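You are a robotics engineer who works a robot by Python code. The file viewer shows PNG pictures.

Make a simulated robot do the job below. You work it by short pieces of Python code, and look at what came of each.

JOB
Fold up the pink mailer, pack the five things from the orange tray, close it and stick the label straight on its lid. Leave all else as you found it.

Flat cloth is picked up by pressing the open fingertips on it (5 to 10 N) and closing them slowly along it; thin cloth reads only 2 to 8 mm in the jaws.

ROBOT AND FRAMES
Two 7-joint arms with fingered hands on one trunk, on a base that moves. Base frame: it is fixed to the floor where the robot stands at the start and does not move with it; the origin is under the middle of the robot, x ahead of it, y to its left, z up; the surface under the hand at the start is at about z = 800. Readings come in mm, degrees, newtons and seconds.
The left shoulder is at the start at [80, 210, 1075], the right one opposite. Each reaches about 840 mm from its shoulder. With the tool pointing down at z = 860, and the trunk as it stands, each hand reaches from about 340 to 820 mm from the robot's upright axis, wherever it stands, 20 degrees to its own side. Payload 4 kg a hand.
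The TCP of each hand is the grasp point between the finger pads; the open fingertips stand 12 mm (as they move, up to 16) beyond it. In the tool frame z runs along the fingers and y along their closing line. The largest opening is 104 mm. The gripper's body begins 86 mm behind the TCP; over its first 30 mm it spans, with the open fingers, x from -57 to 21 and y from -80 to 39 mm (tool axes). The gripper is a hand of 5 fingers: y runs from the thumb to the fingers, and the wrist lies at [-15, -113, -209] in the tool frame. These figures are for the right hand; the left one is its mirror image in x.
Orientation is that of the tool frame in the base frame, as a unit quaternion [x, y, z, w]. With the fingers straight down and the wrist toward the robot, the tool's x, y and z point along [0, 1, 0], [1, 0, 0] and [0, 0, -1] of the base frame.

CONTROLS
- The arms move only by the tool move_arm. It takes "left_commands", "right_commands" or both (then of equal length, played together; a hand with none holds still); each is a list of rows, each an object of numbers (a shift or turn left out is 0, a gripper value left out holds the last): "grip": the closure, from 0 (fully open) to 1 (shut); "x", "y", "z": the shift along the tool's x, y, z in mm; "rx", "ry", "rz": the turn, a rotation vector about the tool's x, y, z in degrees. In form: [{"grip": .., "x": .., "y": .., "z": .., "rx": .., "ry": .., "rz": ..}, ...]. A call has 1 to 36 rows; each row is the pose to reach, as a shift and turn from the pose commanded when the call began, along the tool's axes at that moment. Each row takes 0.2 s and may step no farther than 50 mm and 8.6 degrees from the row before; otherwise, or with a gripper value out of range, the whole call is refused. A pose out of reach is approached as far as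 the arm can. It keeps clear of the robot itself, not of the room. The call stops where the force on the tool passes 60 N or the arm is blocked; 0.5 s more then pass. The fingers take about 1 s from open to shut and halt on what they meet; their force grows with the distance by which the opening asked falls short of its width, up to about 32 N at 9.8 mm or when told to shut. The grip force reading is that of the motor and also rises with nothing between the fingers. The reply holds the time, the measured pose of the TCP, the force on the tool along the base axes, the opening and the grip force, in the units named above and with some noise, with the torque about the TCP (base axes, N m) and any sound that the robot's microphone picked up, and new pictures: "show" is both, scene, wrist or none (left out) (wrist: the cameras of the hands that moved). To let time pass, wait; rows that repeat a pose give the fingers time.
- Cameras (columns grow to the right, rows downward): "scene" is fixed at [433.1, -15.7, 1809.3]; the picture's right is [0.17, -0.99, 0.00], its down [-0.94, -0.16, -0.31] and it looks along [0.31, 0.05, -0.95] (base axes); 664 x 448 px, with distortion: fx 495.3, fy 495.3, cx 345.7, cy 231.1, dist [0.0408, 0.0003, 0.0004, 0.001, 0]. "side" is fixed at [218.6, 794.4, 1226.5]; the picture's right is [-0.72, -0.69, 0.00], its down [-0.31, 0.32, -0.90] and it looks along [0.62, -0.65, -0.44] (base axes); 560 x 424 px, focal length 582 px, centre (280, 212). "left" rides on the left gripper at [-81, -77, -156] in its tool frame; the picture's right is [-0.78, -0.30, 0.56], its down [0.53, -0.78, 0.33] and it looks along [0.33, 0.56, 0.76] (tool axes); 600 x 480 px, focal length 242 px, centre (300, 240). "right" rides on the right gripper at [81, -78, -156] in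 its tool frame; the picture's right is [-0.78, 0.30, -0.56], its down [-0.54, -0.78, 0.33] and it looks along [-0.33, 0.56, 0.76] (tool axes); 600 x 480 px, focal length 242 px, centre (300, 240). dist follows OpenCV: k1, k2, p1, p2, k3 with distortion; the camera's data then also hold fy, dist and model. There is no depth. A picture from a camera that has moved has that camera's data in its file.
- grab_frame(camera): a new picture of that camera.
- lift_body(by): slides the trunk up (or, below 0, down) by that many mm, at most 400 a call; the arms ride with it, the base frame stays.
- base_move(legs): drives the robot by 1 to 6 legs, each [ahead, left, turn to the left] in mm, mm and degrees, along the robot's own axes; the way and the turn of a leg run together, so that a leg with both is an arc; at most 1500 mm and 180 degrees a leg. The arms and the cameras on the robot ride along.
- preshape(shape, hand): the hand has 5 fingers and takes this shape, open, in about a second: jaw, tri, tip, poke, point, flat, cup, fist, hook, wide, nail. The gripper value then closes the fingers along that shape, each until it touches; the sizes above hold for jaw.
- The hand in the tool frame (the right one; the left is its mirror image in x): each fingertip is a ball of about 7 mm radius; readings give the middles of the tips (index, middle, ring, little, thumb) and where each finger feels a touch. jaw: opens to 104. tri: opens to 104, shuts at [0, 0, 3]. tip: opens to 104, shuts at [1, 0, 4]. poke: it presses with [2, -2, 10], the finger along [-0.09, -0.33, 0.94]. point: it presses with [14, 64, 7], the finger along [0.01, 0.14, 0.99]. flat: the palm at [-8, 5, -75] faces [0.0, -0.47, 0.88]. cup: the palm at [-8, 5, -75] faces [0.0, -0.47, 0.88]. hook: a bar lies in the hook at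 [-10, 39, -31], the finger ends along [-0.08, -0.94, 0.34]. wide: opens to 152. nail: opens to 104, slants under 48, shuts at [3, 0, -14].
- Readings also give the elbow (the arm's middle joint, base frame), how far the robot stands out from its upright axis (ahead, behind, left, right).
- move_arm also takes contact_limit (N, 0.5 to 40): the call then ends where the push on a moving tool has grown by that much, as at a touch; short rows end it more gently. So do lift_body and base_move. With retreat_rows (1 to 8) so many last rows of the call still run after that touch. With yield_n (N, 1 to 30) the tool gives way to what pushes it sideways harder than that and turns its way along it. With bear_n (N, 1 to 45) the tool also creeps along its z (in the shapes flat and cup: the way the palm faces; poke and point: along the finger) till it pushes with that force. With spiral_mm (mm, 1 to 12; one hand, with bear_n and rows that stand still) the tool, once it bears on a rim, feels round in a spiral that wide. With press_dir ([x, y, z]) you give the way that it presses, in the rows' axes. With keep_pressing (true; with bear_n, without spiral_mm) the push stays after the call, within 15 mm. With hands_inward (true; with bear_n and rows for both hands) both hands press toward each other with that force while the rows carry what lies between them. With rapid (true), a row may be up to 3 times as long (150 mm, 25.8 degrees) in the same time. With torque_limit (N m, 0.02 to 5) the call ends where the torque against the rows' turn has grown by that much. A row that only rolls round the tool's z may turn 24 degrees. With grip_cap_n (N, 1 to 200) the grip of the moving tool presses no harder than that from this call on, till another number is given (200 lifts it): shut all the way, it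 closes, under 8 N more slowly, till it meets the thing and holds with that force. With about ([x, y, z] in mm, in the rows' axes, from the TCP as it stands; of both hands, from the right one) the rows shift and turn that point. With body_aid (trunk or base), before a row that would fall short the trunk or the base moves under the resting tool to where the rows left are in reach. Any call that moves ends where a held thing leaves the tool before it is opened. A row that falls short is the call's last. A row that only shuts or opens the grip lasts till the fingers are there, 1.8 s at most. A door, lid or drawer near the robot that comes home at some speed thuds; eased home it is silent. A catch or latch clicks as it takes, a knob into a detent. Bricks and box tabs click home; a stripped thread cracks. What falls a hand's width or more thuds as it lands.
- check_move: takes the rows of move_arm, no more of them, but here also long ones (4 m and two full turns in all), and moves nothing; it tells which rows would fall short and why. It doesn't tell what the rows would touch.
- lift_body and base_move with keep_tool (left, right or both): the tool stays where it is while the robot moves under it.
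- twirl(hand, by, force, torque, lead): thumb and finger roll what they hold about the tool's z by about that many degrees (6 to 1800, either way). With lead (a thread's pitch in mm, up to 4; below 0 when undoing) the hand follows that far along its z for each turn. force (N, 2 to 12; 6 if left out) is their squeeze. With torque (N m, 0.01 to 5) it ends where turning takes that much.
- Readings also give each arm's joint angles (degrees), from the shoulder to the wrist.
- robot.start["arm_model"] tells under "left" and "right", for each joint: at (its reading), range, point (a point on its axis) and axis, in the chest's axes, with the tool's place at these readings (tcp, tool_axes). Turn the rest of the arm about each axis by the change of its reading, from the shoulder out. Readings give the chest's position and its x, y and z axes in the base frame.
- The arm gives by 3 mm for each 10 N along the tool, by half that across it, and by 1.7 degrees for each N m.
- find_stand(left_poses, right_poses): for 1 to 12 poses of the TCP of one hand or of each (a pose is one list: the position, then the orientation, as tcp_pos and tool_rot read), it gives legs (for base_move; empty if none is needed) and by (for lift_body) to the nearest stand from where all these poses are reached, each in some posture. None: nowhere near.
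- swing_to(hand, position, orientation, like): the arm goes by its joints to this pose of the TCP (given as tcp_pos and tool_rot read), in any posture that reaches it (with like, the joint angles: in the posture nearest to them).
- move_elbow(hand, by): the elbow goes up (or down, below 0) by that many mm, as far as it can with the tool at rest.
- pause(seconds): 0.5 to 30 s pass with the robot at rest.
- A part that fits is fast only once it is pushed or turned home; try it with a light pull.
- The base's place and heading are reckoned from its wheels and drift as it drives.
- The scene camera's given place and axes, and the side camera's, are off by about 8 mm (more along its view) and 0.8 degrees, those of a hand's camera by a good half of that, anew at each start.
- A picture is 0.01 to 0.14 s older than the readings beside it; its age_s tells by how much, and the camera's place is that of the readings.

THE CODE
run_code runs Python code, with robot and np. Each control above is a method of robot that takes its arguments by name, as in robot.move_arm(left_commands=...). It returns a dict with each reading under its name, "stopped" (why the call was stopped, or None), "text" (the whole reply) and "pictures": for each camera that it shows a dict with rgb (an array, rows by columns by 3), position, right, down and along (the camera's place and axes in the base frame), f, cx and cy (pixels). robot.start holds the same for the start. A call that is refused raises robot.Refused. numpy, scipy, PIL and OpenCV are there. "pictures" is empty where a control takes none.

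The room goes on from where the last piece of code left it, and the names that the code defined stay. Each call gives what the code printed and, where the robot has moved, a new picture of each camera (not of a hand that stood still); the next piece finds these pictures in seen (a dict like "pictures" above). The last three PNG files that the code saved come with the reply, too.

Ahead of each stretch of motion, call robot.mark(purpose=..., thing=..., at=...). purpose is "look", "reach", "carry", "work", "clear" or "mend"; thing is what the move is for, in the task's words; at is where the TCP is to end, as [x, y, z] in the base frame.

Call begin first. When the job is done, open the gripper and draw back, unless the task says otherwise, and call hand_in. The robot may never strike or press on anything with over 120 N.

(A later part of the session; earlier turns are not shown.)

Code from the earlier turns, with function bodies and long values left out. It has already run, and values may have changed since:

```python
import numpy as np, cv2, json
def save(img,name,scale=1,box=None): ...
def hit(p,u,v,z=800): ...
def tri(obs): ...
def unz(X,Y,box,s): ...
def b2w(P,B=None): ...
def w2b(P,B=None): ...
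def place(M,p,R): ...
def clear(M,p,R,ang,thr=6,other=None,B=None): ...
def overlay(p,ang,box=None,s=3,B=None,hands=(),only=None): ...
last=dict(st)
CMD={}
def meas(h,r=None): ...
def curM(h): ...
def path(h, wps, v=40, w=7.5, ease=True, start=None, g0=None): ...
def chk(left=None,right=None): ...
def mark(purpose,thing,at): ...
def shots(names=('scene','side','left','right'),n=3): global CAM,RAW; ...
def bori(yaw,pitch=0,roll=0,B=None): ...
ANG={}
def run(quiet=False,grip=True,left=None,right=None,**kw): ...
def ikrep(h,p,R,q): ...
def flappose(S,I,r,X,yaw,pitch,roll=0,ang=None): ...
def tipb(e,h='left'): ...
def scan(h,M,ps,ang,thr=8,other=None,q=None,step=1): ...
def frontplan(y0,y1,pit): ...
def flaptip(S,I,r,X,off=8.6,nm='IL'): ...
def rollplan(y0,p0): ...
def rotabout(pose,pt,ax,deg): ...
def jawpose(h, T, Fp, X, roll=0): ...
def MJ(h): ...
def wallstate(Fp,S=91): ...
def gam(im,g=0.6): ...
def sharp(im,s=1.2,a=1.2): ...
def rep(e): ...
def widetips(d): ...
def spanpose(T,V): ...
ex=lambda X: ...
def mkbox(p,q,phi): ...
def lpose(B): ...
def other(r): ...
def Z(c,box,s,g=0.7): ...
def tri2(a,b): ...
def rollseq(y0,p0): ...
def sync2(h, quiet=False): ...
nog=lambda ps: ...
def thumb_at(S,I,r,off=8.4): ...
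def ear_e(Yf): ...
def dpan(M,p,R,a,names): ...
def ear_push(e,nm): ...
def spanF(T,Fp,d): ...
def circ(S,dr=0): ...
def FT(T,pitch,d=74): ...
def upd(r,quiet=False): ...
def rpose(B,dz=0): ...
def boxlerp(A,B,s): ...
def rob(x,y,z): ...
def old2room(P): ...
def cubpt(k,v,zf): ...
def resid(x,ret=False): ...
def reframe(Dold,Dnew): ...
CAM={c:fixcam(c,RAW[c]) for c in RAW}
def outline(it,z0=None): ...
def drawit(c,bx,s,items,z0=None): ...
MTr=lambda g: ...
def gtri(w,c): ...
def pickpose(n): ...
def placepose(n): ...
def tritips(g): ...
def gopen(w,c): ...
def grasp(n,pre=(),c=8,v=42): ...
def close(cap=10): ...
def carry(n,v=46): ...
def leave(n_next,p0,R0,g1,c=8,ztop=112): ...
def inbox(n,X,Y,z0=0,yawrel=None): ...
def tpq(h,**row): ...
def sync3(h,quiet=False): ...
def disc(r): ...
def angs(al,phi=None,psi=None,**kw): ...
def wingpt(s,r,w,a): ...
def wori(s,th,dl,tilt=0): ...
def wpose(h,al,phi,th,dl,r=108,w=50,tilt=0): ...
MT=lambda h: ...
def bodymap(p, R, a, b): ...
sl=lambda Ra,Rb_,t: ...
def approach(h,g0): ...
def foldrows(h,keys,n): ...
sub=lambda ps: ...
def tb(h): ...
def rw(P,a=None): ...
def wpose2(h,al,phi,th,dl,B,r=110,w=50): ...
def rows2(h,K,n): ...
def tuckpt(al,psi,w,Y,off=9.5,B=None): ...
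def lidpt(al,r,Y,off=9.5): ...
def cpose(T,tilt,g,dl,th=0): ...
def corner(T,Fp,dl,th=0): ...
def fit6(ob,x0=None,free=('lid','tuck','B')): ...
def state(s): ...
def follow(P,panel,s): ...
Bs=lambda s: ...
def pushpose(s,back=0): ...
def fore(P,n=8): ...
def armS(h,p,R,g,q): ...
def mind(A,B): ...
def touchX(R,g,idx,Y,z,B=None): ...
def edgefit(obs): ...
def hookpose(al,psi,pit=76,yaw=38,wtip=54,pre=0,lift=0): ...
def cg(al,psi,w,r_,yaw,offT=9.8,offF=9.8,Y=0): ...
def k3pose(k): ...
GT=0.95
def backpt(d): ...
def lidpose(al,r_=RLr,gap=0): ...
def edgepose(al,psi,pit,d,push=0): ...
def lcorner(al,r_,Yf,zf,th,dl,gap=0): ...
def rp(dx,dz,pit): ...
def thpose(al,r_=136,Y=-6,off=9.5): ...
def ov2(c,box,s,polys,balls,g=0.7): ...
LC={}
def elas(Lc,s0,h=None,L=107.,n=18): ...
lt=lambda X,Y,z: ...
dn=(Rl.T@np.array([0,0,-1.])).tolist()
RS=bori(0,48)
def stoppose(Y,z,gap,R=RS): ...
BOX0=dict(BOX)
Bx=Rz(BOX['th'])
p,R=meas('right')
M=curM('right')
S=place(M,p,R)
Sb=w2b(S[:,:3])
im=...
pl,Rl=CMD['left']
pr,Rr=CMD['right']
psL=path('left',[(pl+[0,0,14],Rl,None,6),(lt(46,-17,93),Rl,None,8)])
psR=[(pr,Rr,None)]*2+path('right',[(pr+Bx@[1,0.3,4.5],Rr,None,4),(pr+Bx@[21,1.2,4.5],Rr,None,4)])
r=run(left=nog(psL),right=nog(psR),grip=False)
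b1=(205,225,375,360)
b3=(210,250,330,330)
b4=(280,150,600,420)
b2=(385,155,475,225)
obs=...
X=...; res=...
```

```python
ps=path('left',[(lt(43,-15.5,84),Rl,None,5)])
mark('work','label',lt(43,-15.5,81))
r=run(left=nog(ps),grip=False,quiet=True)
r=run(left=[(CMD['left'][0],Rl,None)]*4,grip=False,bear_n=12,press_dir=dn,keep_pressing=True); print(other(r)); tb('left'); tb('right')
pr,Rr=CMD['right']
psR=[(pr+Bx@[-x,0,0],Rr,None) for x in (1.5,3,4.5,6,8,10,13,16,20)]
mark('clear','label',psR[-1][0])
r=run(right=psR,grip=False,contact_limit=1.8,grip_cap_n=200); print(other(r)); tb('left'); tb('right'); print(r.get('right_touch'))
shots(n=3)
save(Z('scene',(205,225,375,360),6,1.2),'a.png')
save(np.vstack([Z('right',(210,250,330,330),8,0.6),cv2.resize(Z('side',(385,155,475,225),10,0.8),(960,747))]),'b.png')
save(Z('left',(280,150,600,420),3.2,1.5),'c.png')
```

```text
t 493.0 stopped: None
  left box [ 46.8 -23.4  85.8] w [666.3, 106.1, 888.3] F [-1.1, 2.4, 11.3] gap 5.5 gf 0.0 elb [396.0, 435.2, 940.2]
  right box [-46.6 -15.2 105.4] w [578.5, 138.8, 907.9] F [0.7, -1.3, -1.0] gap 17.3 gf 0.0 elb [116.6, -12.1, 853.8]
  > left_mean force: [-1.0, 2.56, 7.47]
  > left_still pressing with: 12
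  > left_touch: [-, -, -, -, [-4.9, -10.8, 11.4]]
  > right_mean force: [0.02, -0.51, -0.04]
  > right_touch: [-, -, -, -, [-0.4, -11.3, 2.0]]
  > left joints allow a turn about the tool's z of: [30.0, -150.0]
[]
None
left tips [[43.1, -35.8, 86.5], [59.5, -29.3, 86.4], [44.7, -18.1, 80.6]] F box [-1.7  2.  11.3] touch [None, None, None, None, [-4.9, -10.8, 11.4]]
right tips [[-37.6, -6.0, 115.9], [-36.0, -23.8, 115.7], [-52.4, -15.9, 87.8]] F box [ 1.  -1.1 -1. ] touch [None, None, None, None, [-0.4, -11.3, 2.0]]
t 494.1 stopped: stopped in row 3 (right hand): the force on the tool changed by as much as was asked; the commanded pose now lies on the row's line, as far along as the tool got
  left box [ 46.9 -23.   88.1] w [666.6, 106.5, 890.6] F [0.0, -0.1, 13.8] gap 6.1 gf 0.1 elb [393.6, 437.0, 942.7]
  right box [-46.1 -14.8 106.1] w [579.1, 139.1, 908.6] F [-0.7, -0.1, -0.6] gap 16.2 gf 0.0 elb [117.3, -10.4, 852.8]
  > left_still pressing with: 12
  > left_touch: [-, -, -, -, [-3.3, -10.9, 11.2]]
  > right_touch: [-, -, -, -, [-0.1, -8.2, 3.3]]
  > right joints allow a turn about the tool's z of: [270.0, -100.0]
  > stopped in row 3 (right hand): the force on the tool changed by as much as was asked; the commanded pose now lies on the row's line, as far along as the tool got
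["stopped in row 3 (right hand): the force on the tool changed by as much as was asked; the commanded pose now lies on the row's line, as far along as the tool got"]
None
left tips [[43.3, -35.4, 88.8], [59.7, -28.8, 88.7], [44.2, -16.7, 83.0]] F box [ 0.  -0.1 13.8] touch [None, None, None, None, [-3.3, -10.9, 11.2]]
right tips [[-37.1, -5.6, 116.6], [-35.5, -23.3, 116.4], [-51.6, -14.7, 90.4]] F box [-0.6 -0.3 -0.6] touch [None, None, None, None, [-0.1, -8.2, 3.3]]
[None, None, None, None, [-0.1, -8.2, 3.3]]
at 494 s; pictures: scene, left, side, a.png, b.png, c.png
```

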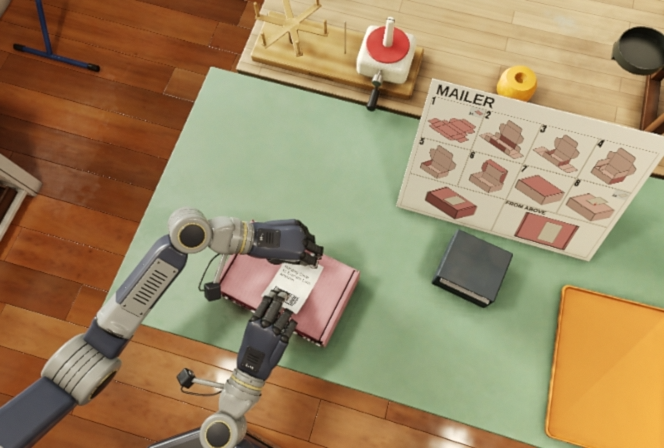

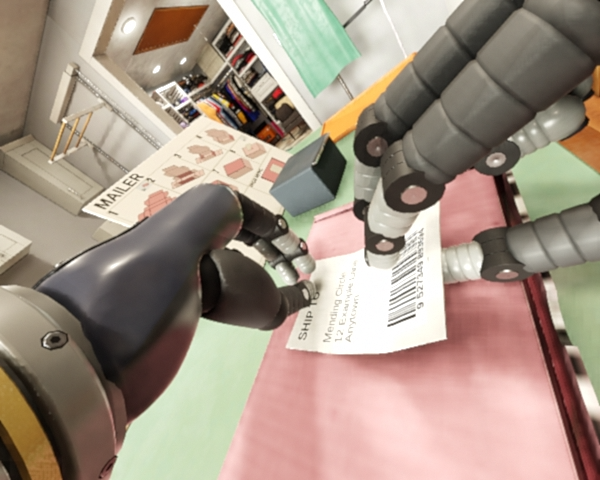

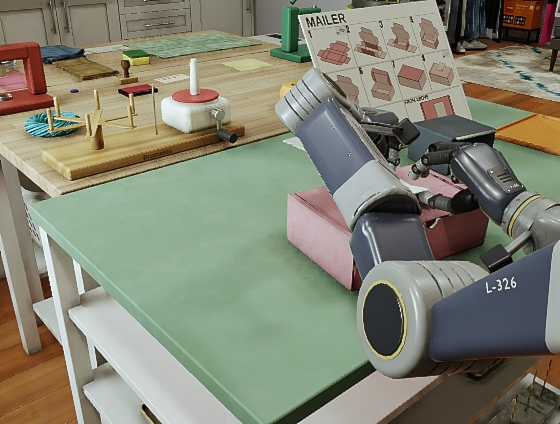

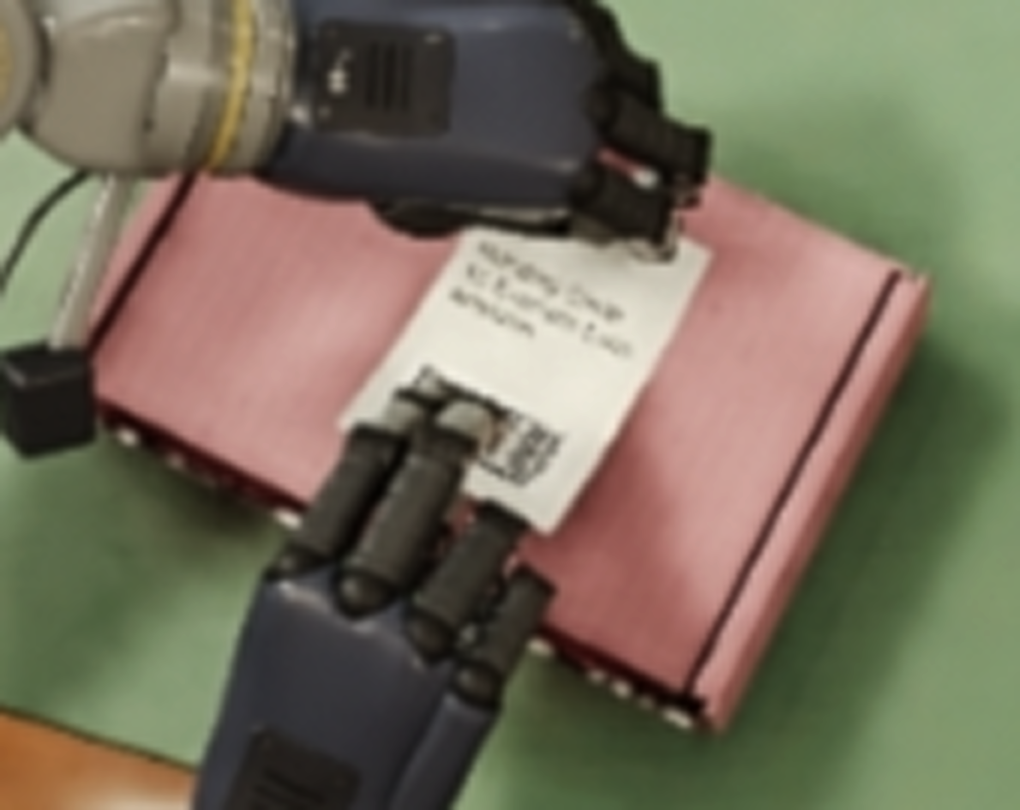

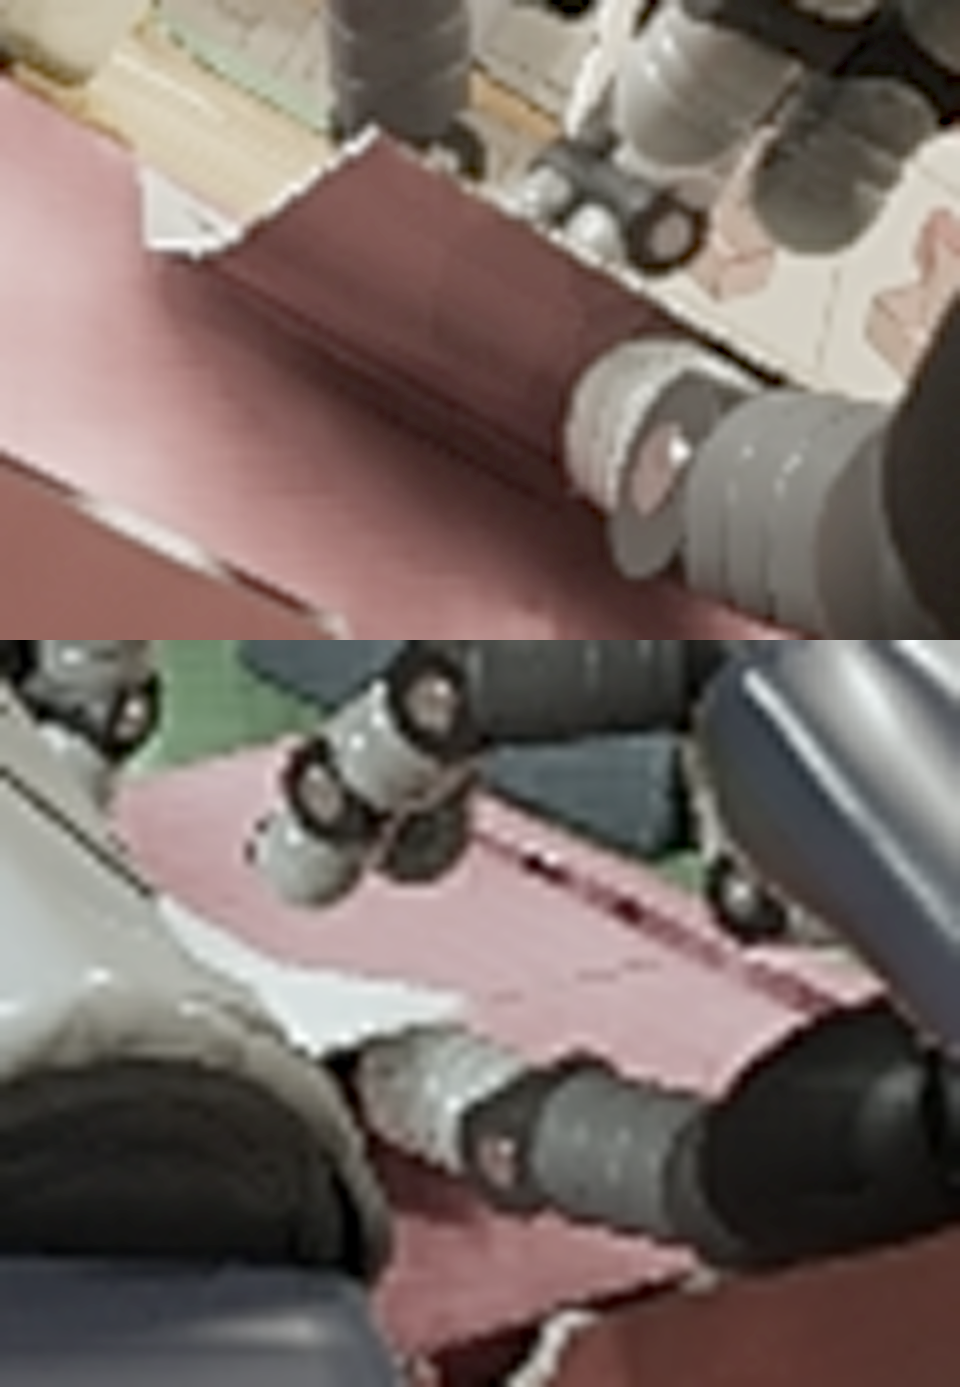

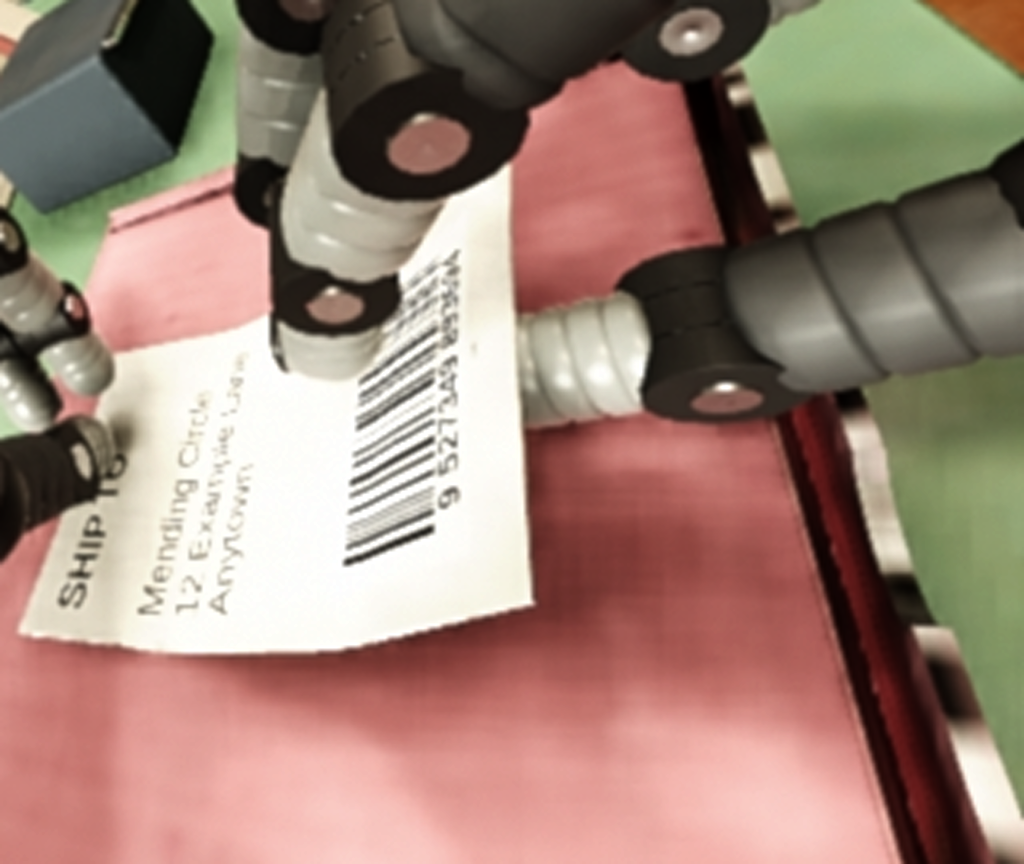

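```python
sync3('right')
pr,Rr=CMD['right']; thR=np.array(last['right_fingertips'][4]); c0=w2b(pr+Rr@thR); print('thumb cmd',np.round(c0,1),thR)
def rt(X,z,pit,Y=None):
    R=bori(1.4,pit); return b2w([X,c0[1] if Y is None else Y,z])-R@thR,R,None
psR=path('right',[rt(c0[0]-1.5,88,45),rt(c0[0]-4.5,84,26)],w=5)+[rt(c0[0]-4.5-x,84,26) for x in (4,8,12,16,20)]
qL=np.array(last['left_joint angles']); qR=np.array(last['right_joint angles'])
SLh,_,_,_,_=armS('left',*meas('left'),GT,qL)
q=qR
for p_,R_,g in psR:
    S,q,e,ea,P=armS('right',p_,R_,0.86,q); print(np.round(w2b(p_)),np.round(q),e,mind(S,SLh),clear(MTr(0.86),p_,R_,ANG,thr=8))
chk(right=psR)
```

```text
right cmd-meas [-0.4 -0.4 -0.1] deg 0.16 cmd-record [-0.4 -0.4 -0.1] 0.16
thumb cmd [-51.8 -15.2  90.4] [  0.2 -16.4   2.5]
[-46. -15. 105.] [ 27.  19. -73.  96. 110.  45. -99.] 0.0 40 
[-45. -15. 104.] [  22.   18.  -65.   98.  119.   45. -109.] 0.0 38 
[-44. -15. 103.] [  19.   20.  -63.   99.  128.   49. -116.] 0.0 37 
[-44. -15. 102.] [  18.   23.  -62.  100.  137.   53. -122.] 0.0 35 
[-43. -15. 100.] [  16.   26.  -59.  101.  145.   58. -126.] 0.0 34 
[-43. -15.  98.] [  13.   28.  -55.  101.  151.   62. -131.] 0.0 32 
[-43. -15.  96.] [   7.   29.  -47.  100.  156.   65. -136.] 0.0 29 
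[-43. -15.  94.] [   0.   29.  -38.   99.  160.   69. -142.] 0.0 26 
[-43. -15.  93.] [  -5.   29.  -30.   98.  161.   70. -146.] 0.0 25 
[-47. -15.  93.] [  -7.   28.  -28.   99.  160.   70. -147.] 0.0 28 
[-51. -15.  93.] [  -8.   27.  -27.  100.  159.   71. -148.] 0.0 32 
[-55. -15.  93.] [  -8.   27.  -27.  101.  159.   71. -148.] 0.0 35 
[-59. -15.  93.] [  -8.   26.  -27.  102.  159.   71. -148.] 0.0 35 
[-63. -15.  93.] [  -8.   26.  -27.  102.  158.   72. -148.] 0.0 35 F-th3:8
check: every row is in reach
right fingertips at the last pose, as now bent (base frame): [[579.0, 149.0, 899.0], [575.0, 131.0, 899.0], [527.0, 127.0, 943.0], [521.0, 117.0, 948.0], [549.0, 147.0, 886.0]]
at 494 s; pictures: scene, side
```

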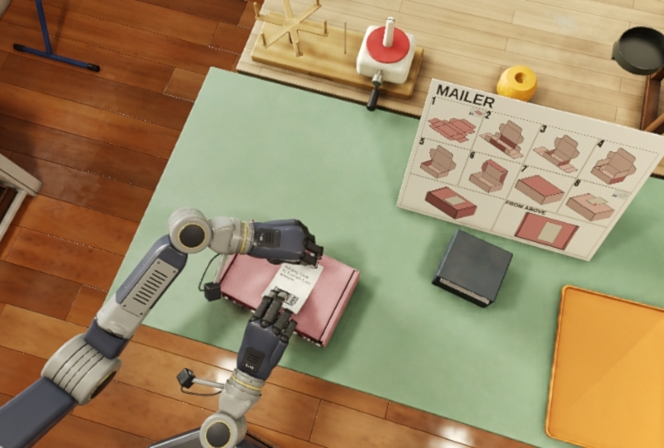

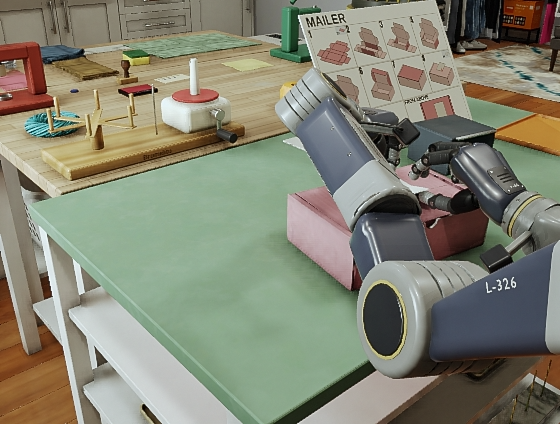

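```python
mark('clear','label',psR[-1][0])
r=run(right=psR[:11],grip=False,contact_limit=6); print(other(r)); tb('left'); tb('right'); print(r.get('right_touch'))
shots(n=3)
save(Z('scene',(205,225,375,360),6,1.2),'a.png')
save(np.vstack([Z('right',(190,210,330,330),7,0.6),cv2.resize(Z('side',(385,155,475,225),10,0.8),(980,747))]),'b.png')
save(Z('left',(280,150,600,420),3.2,1.5),'c.png')
```

```text
t 496.9 stopped: None
  left box [ 46.  -24.1  89.1] w [665.4, 105.7, 891.6] F [-0.3, -3.4, 10.4] gap 7.1 gf 0.0 elb [394.5, 436.4, 941.0]
  right box [-51.7 -15.2  95.2] w [573.6, 140.2, 897.7] F [-0.6, -1.2, 0.1] gap 15.2 gf 0.0 elb [178.0, 35.9, 861.9]
  > left_still pressing with: 12
  > left_touch: [-, -, -, -, [-3.3, -13.1, 13.2]]
  > right joints allow a turn about the tool's z of: [340.0, 0.0]
[]
None
left tips [[42.3, -36.5, 89.8], [58.7, -29.9, 89.7], [42.7, -16.6, 84.4]] F box [ 0.6 -3.4 10.4] touch [None, None, None, None, [-3.3, -13.1, 13.2]]
right tips [[-38.3, -5.8, 98.3], [-37.0, -23.6, 97.4], [-64.8, -16.1, 85.6]] F box [-0.3 -1.3  0.1] touch [None, None, None, None, [-0.1, -8.2, 3.3]]
None
at 497 s; pictures: scene, right, side, a.png, b.png, c.png
```

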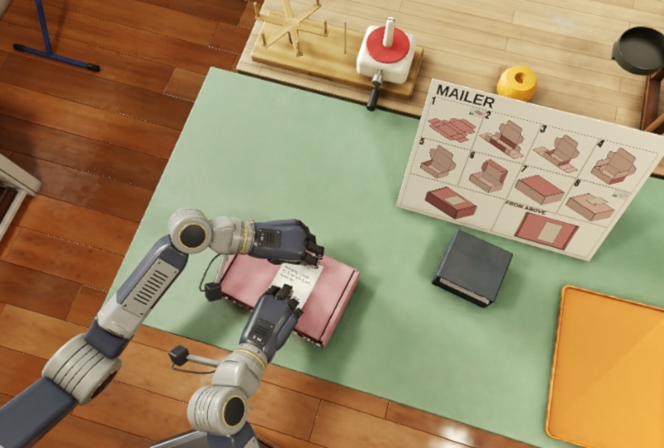

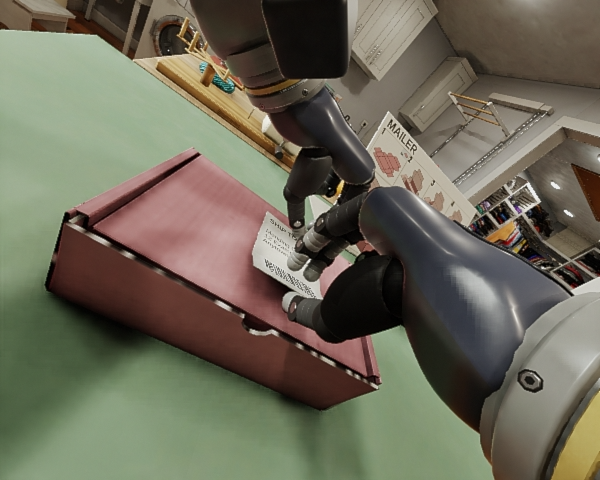

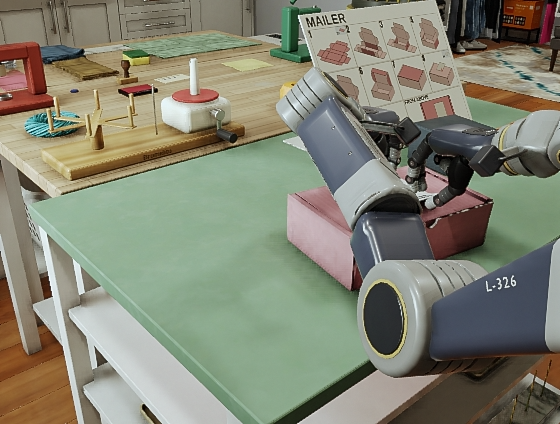

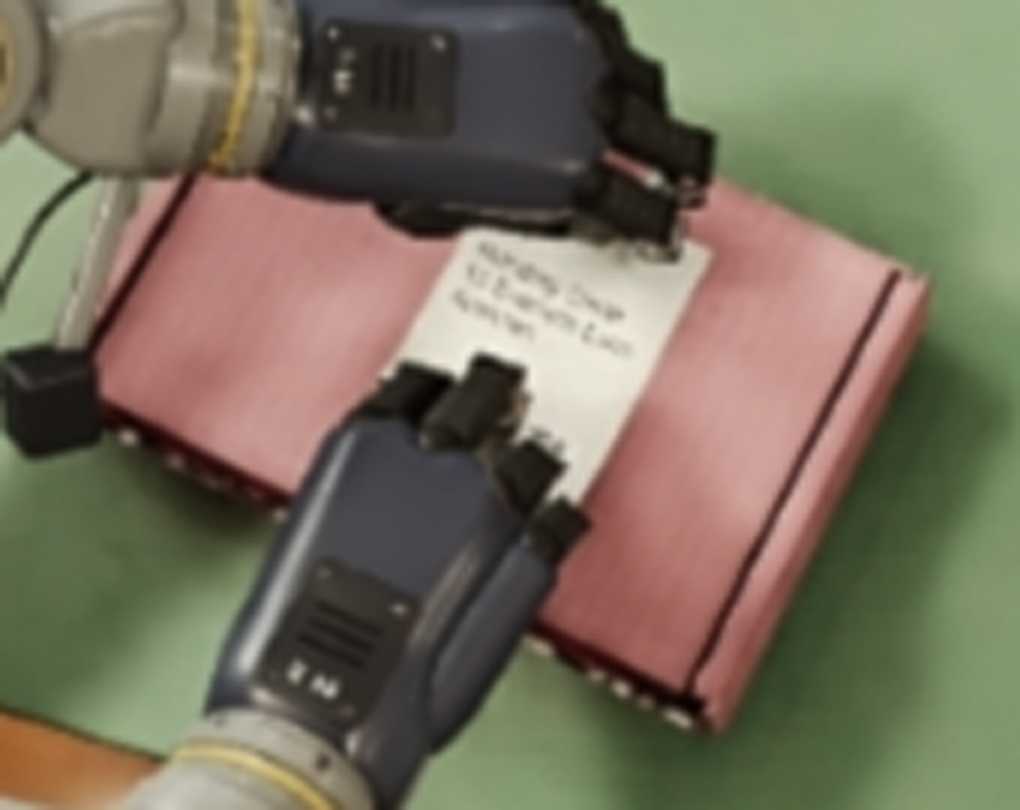

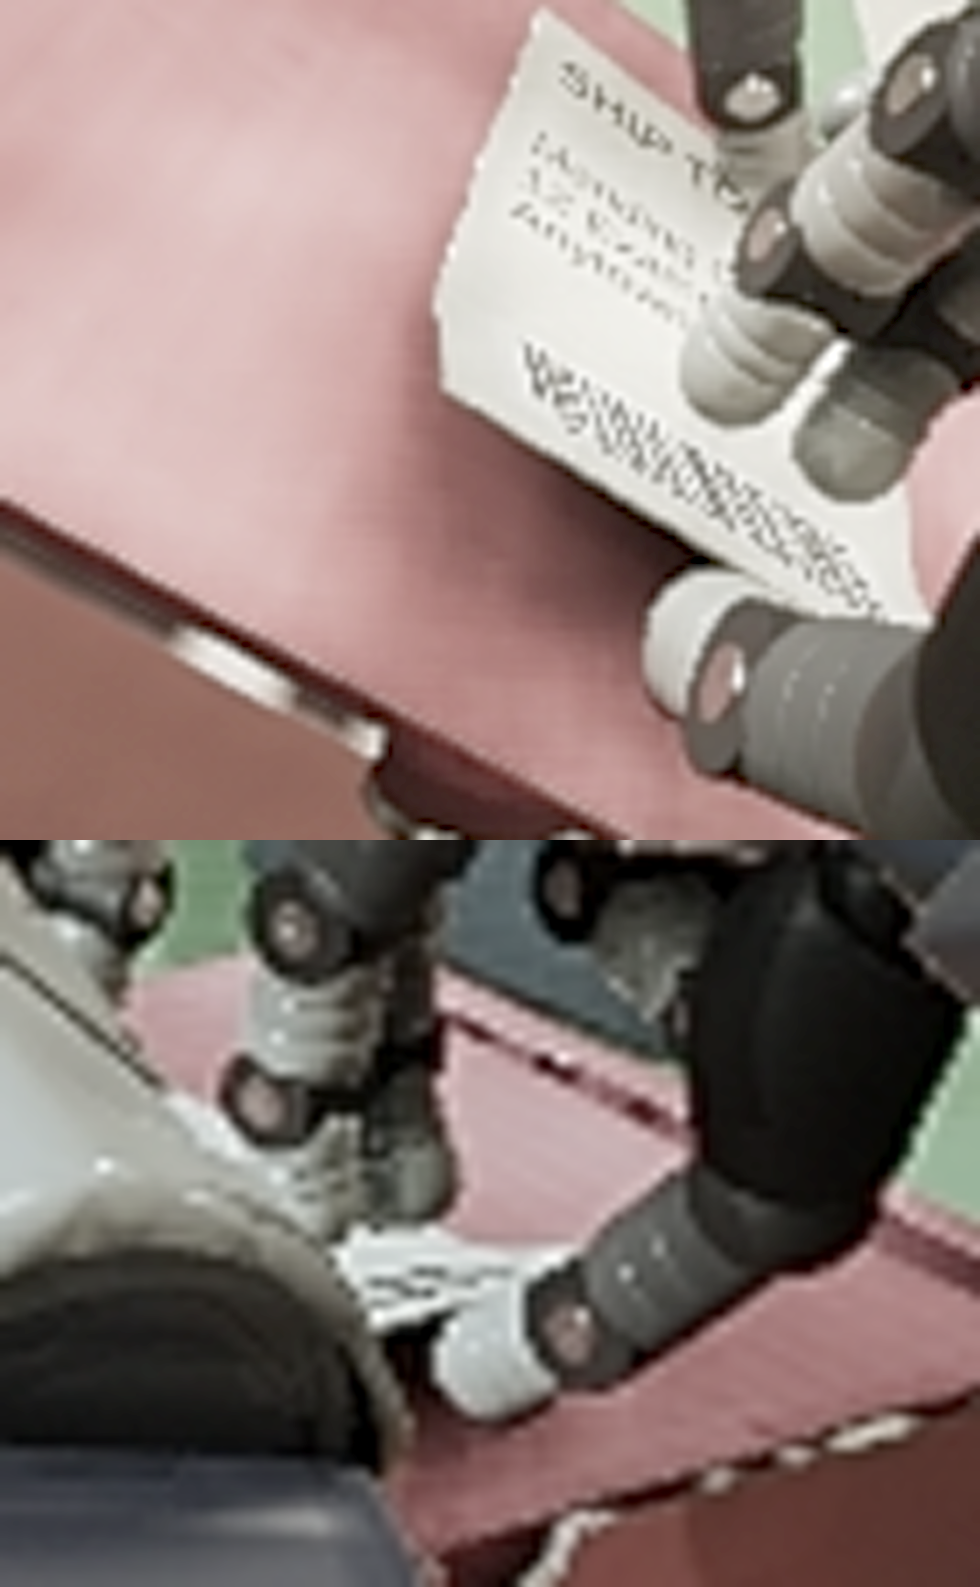

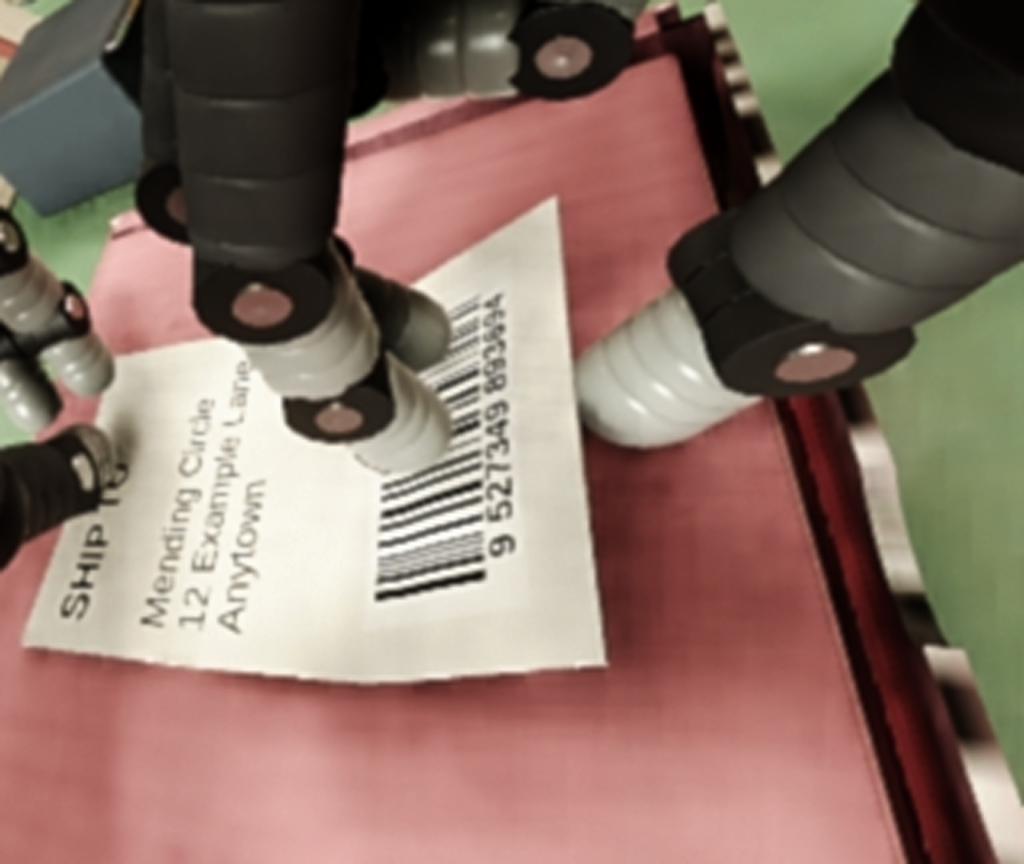

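```python
pS=stoppose(-28,38,1.0)
wp=[(b2w([-66,-15,96]),bori(1.4,26),0.86,8),(b2w([-104,-18,100]),bori(1,32),0.9,24),(b2w([-122,-24,78]),bori(0,41),0.95,24),(pS+Bx@[-12,0,6],RS,GT,22),(pS+Bx@[-6,0,0],RS,GT,8)]
psR=path('right',wp,w=5)
q=scan('right',MTr,psR,ANG,thr=9,step=3); chk(right=psR)
mark('reach','mailer',pS)
r=run(right=psR); print(other(r))
r=run(right=[(pS+Bx@[-x,0,0],RS,None) for x in (4.5,3,1.5,0,-1)],grip=False,contact_limit=1.5); print(other(r)); tb('left'); tb('right'); print(r.get('right_touch'))
shots(n=3)
save(Z('scene',(205,225,375,360),6,1.2),'a.png')
save(np.vstack([Z('right',(170,170,370,340),5,0.6),cv2.resize(Z('side',(385,155,505,265),8,0.8),(1000,917))]),'b.png')
save(Z('left',(280,150,600,420),3.2,1.5),'c.png')
```

```text
0 [-54, -15, 94] [-3, 28, -34, 101, 161, 72, -145]  
2 [-73, -16, 97] [-5, 24, -31, 105, 157, 72, -146]  F-th3:6
3 [-94, -17, 99] [-2, 20, -37, 110, 152, 71, -143]  
6 [-120, -25, 69] [10, 0, -48, 110, 126, 47, -130]  
9 [-109, -28, 38] [8, -4, -43, 103, 110, 36, -114]  F-mf2:7
check: every row is in reach
right fingertips at the last pose, as now bent (base frame): [[529.0, 149.0, 849.0], [525.0, 131.0, 849.0], [464.0, 131.0, 873.0], [456.0, 122.0, 876.0], [507.0, 145.0, 827.0]]
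t 499.3 stopped: None
  left box [ 46.2 -23.6  89. ] w [665.7, 106.1, 891.5] F [1.3, -2.3, 11.4] gap 6.7 gf 0.0 elb [397.7, 436.5, 940.4]
  right box [-110.9  -27.8   39.4] w [513.2, 143.8, 841.9] F [-0.1, -1.1, -0.3] gap 4.8 gf 0.1 elb [5.7, 109.0, 827.1]
  > left_still pressing with: 12
  > left_touch: [-, -, -, -, [-3.1, -12.7, 12.1]]
  > right joints allow a turn about the tool's z of: [280.0, -10.0]
[]
None
t 500.8 stopped: stopped in row 5 (right hand): the force on the tool changed by as much as was asked; the commanded pose now lies on the row's line, as far along as the tool got
  left box [ 46.  -23.5  89. ] w [665.5, 106.2, 891.5] F [0.4, -2.8, 11.8] gap 7.3 gf 0.1 elb [397.7, 436.5, 940.4]
  right box [-106.   -27.8   38.8] w [517.9, 142.5, 841.3] F [-0.7, 0.3, 0.5] gap 4.7 gf 0.1 elb [10.2, 105.9, 823.6]
  > left_still pressing with: 12
  > left_touch: [-, -, -, -, [-4.3, -12.8, 12.5]]
  > right_touch: [-, [-8.0, 29.0, 0.1], -, -, -]
  > right joints allow a turn about the tool's z of: [280.0, -10.0]
  > stopped in row 5 (right hand): the force on the tool changed by as much as was asked; the commanded pose now lies on the row's line, as far along as the tool got
["stopped in row 5 (right hand): the force on the tool changed by as much as was asked; the commanded pose now lies on the row's line, as far along as the tool got"]
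None
left tips [[42.3, -36.0, 89.7], [58.7, -29.4, 89.6], [42.6, -16.0, 82.3]] F box [ 1.1 -2.6 11.8] touch [None, None, None, None, [-4.3, -12.8, 12.5]]
right tips [[-96.9, -18.4, 43.5], [-96.8, -36.7, 42.3], [-109.7, -27.6, 29.5]] F box [-0.8  0.1  0.5] touch [None, [-8.0, 29.0, 0.1], None, None, None]
[None, [-8.0, 29.0, 0.1], None, None, None]
at 501 s; pictures: scene, right, side, a.png, b.png, c.png
```

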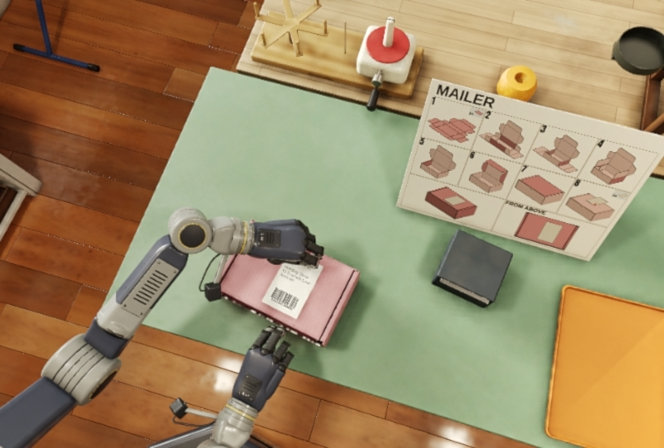

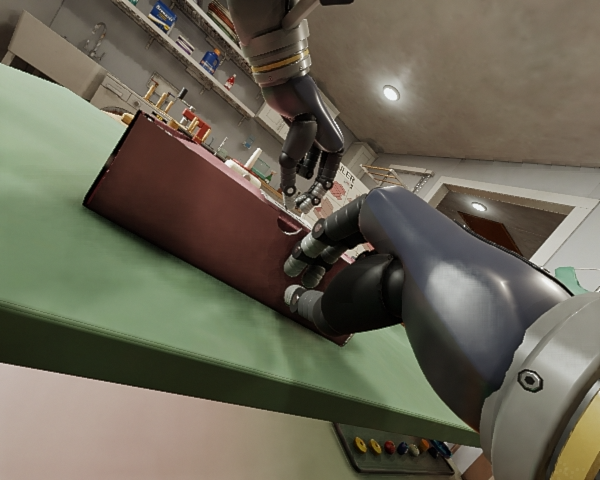

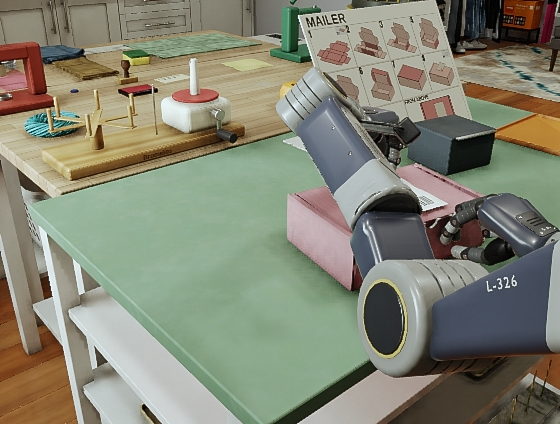

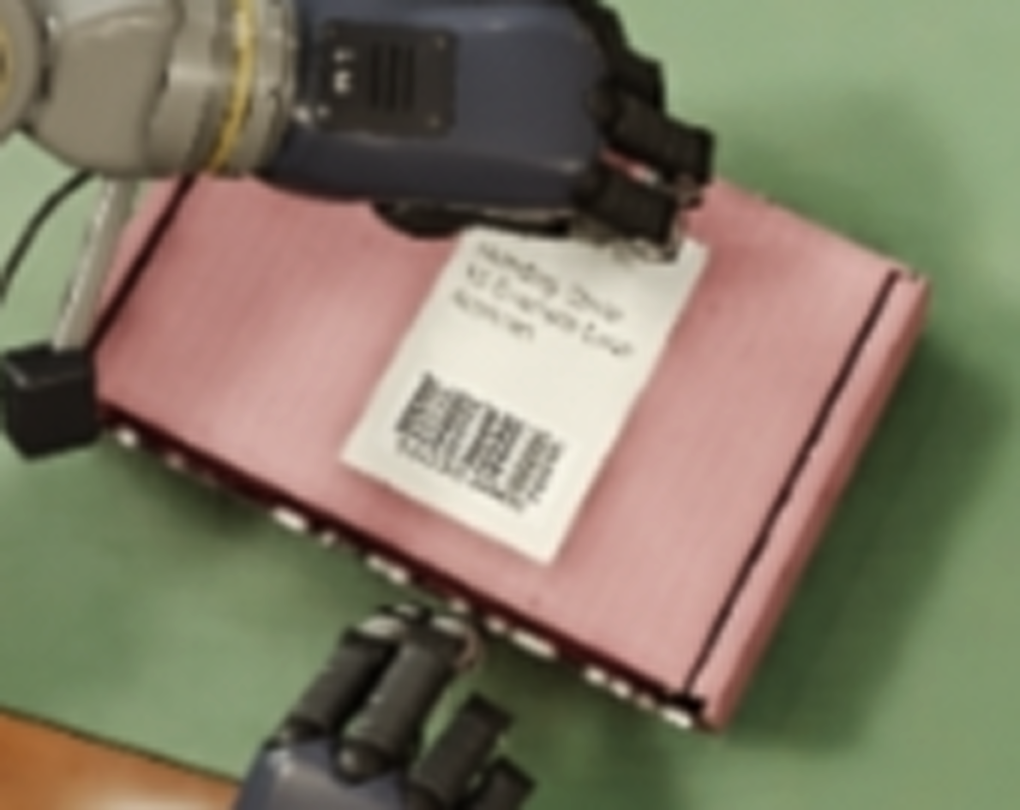

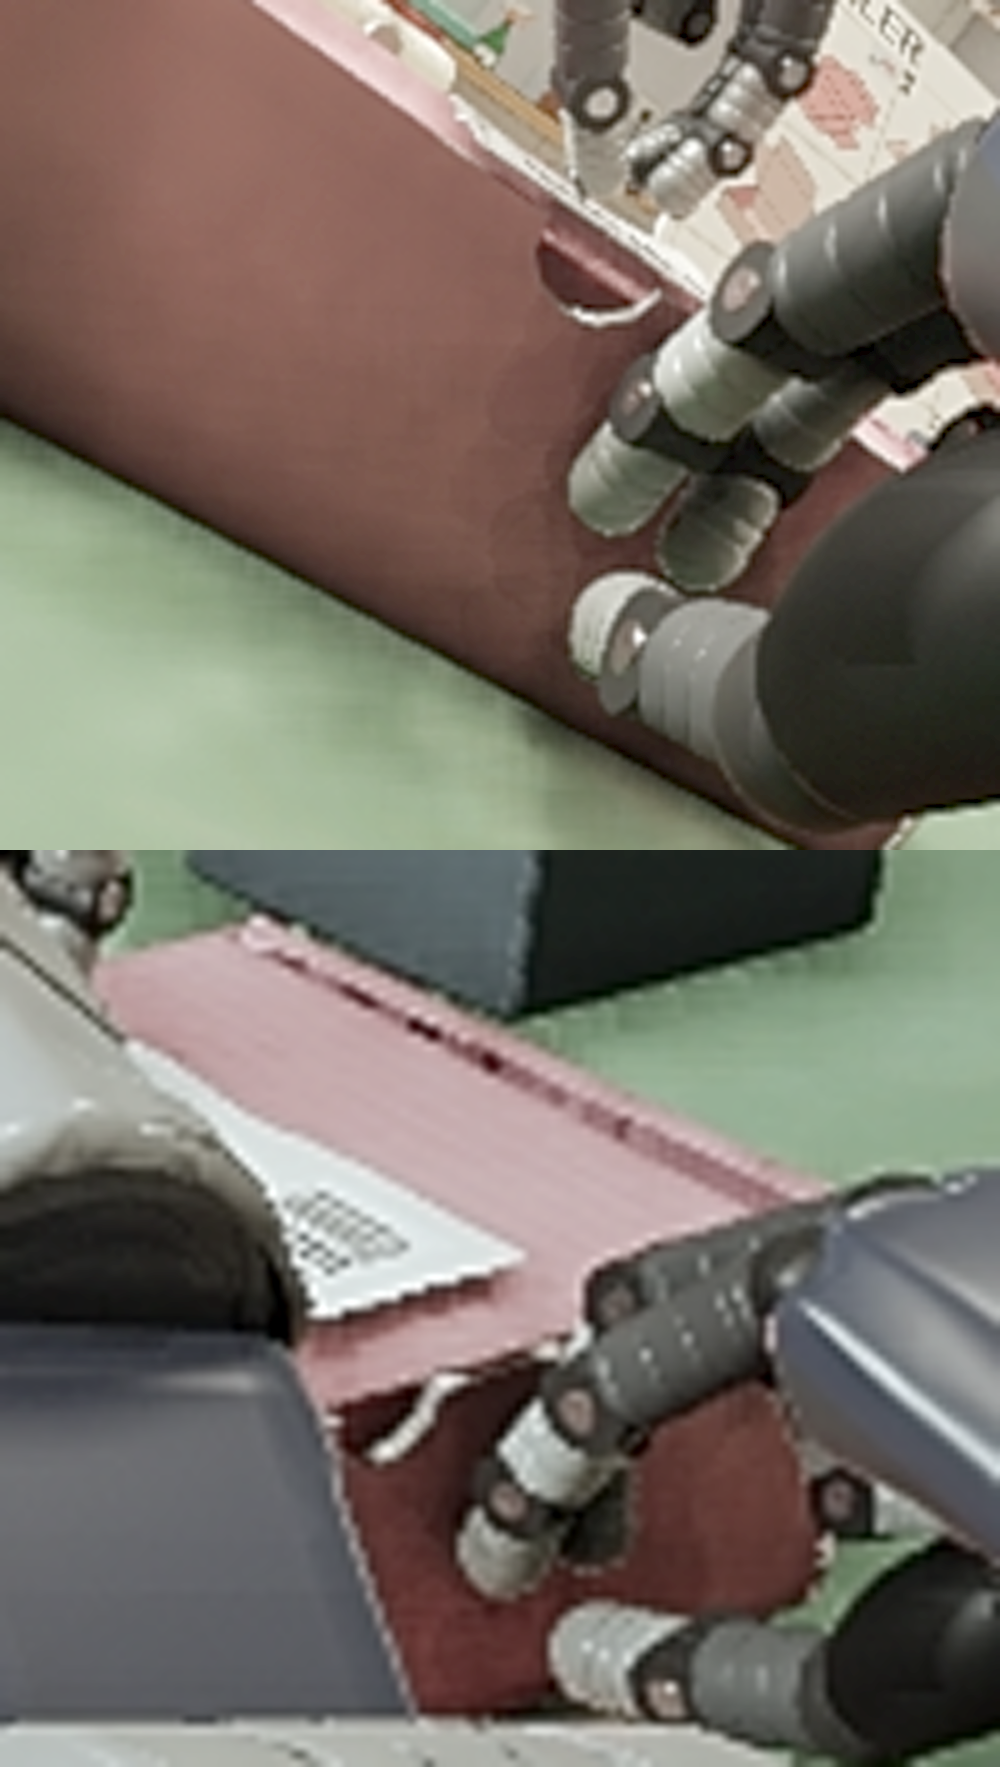

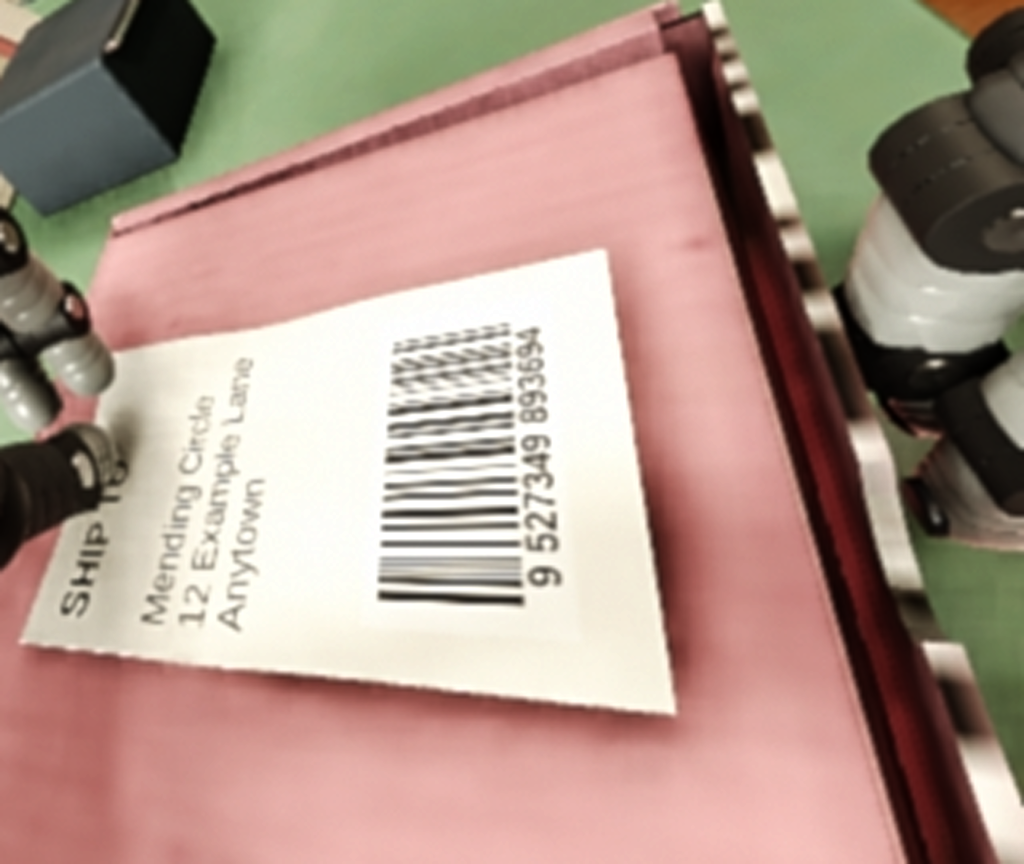

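```python
sync3('left'); pl,Rl=CMD['left']; dn=(Rl.T@np.array([0,0,-1.])).tolist()
psL=[(pl+Bx@[-x,0,-0.045*x],Rl,None) for x in (2,6,11,16,21,26,31,36,40)]
mark('work','label',lt(-54,-17,77))
r=run(left=psL,grip=False,bear_n=10,press_dir=dn,keep_pressing=True); print(other(r)); tb('left'); tb('right')
shots(n=3)
save(Z('scene',(205,225,375,360),6,1.2),'a.png')
save(Z('right',(200,150,370,280),6,0.6),'b.png')
save(Z('left',(230,150,550,420),3.2,1.5),'c.png')
```

```text
left cmd-meas [ 0.4 -0.1 -8.8] deg 0.51 cmd-record [-0.4 -0.  -5.6] 0.24
t 503.1 stopped: None
  left box [ 10.1 -21.7  88. ] w [631.4, 117.5, 890.5] F [4.2, -0.8, 11.2] gap 6.2 gf 0.1 elb [373.5, 452.3, 912.8]
  right box [-105.9  -28.3   38.6] w [517.8, 142.0, 841.1] F [-3.9, 0.1, -0.8] gap 5.5 gf 0.1 elb [11.1, 109.2, 825.9]
  > left_still pressing with: 10
  > left_touch: [-, -, -, -, [-3.0, -12.7, 11.6]]
  > right_touch: [-, [-8.3, 29.7, -1.2], -, -, -]
  > left joints allow a turn about the tool's z of: [60.0, -170.0]
[]
None
left tips [[6.5, -34.1, 88.7], [22.8, -27.5, 88.7], [6.8, -14.9, 81.5]] F box [ 4.3  0.3 11.2] touch [None, None, None, None, [-3.0, -12.7, 11.6]]
right tips [[-96.8, -18.9, 43.3], [-97.8, -35.9, 43.2], [-109.6, -28.1, 29.3]] F box [-3.8 -0.9 -0.8] touch [None, [-8.3, 29.7, -1.2], None, None, None]
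at 503 s; pictures: scene, left, side, a.png, b.png, c.png
```

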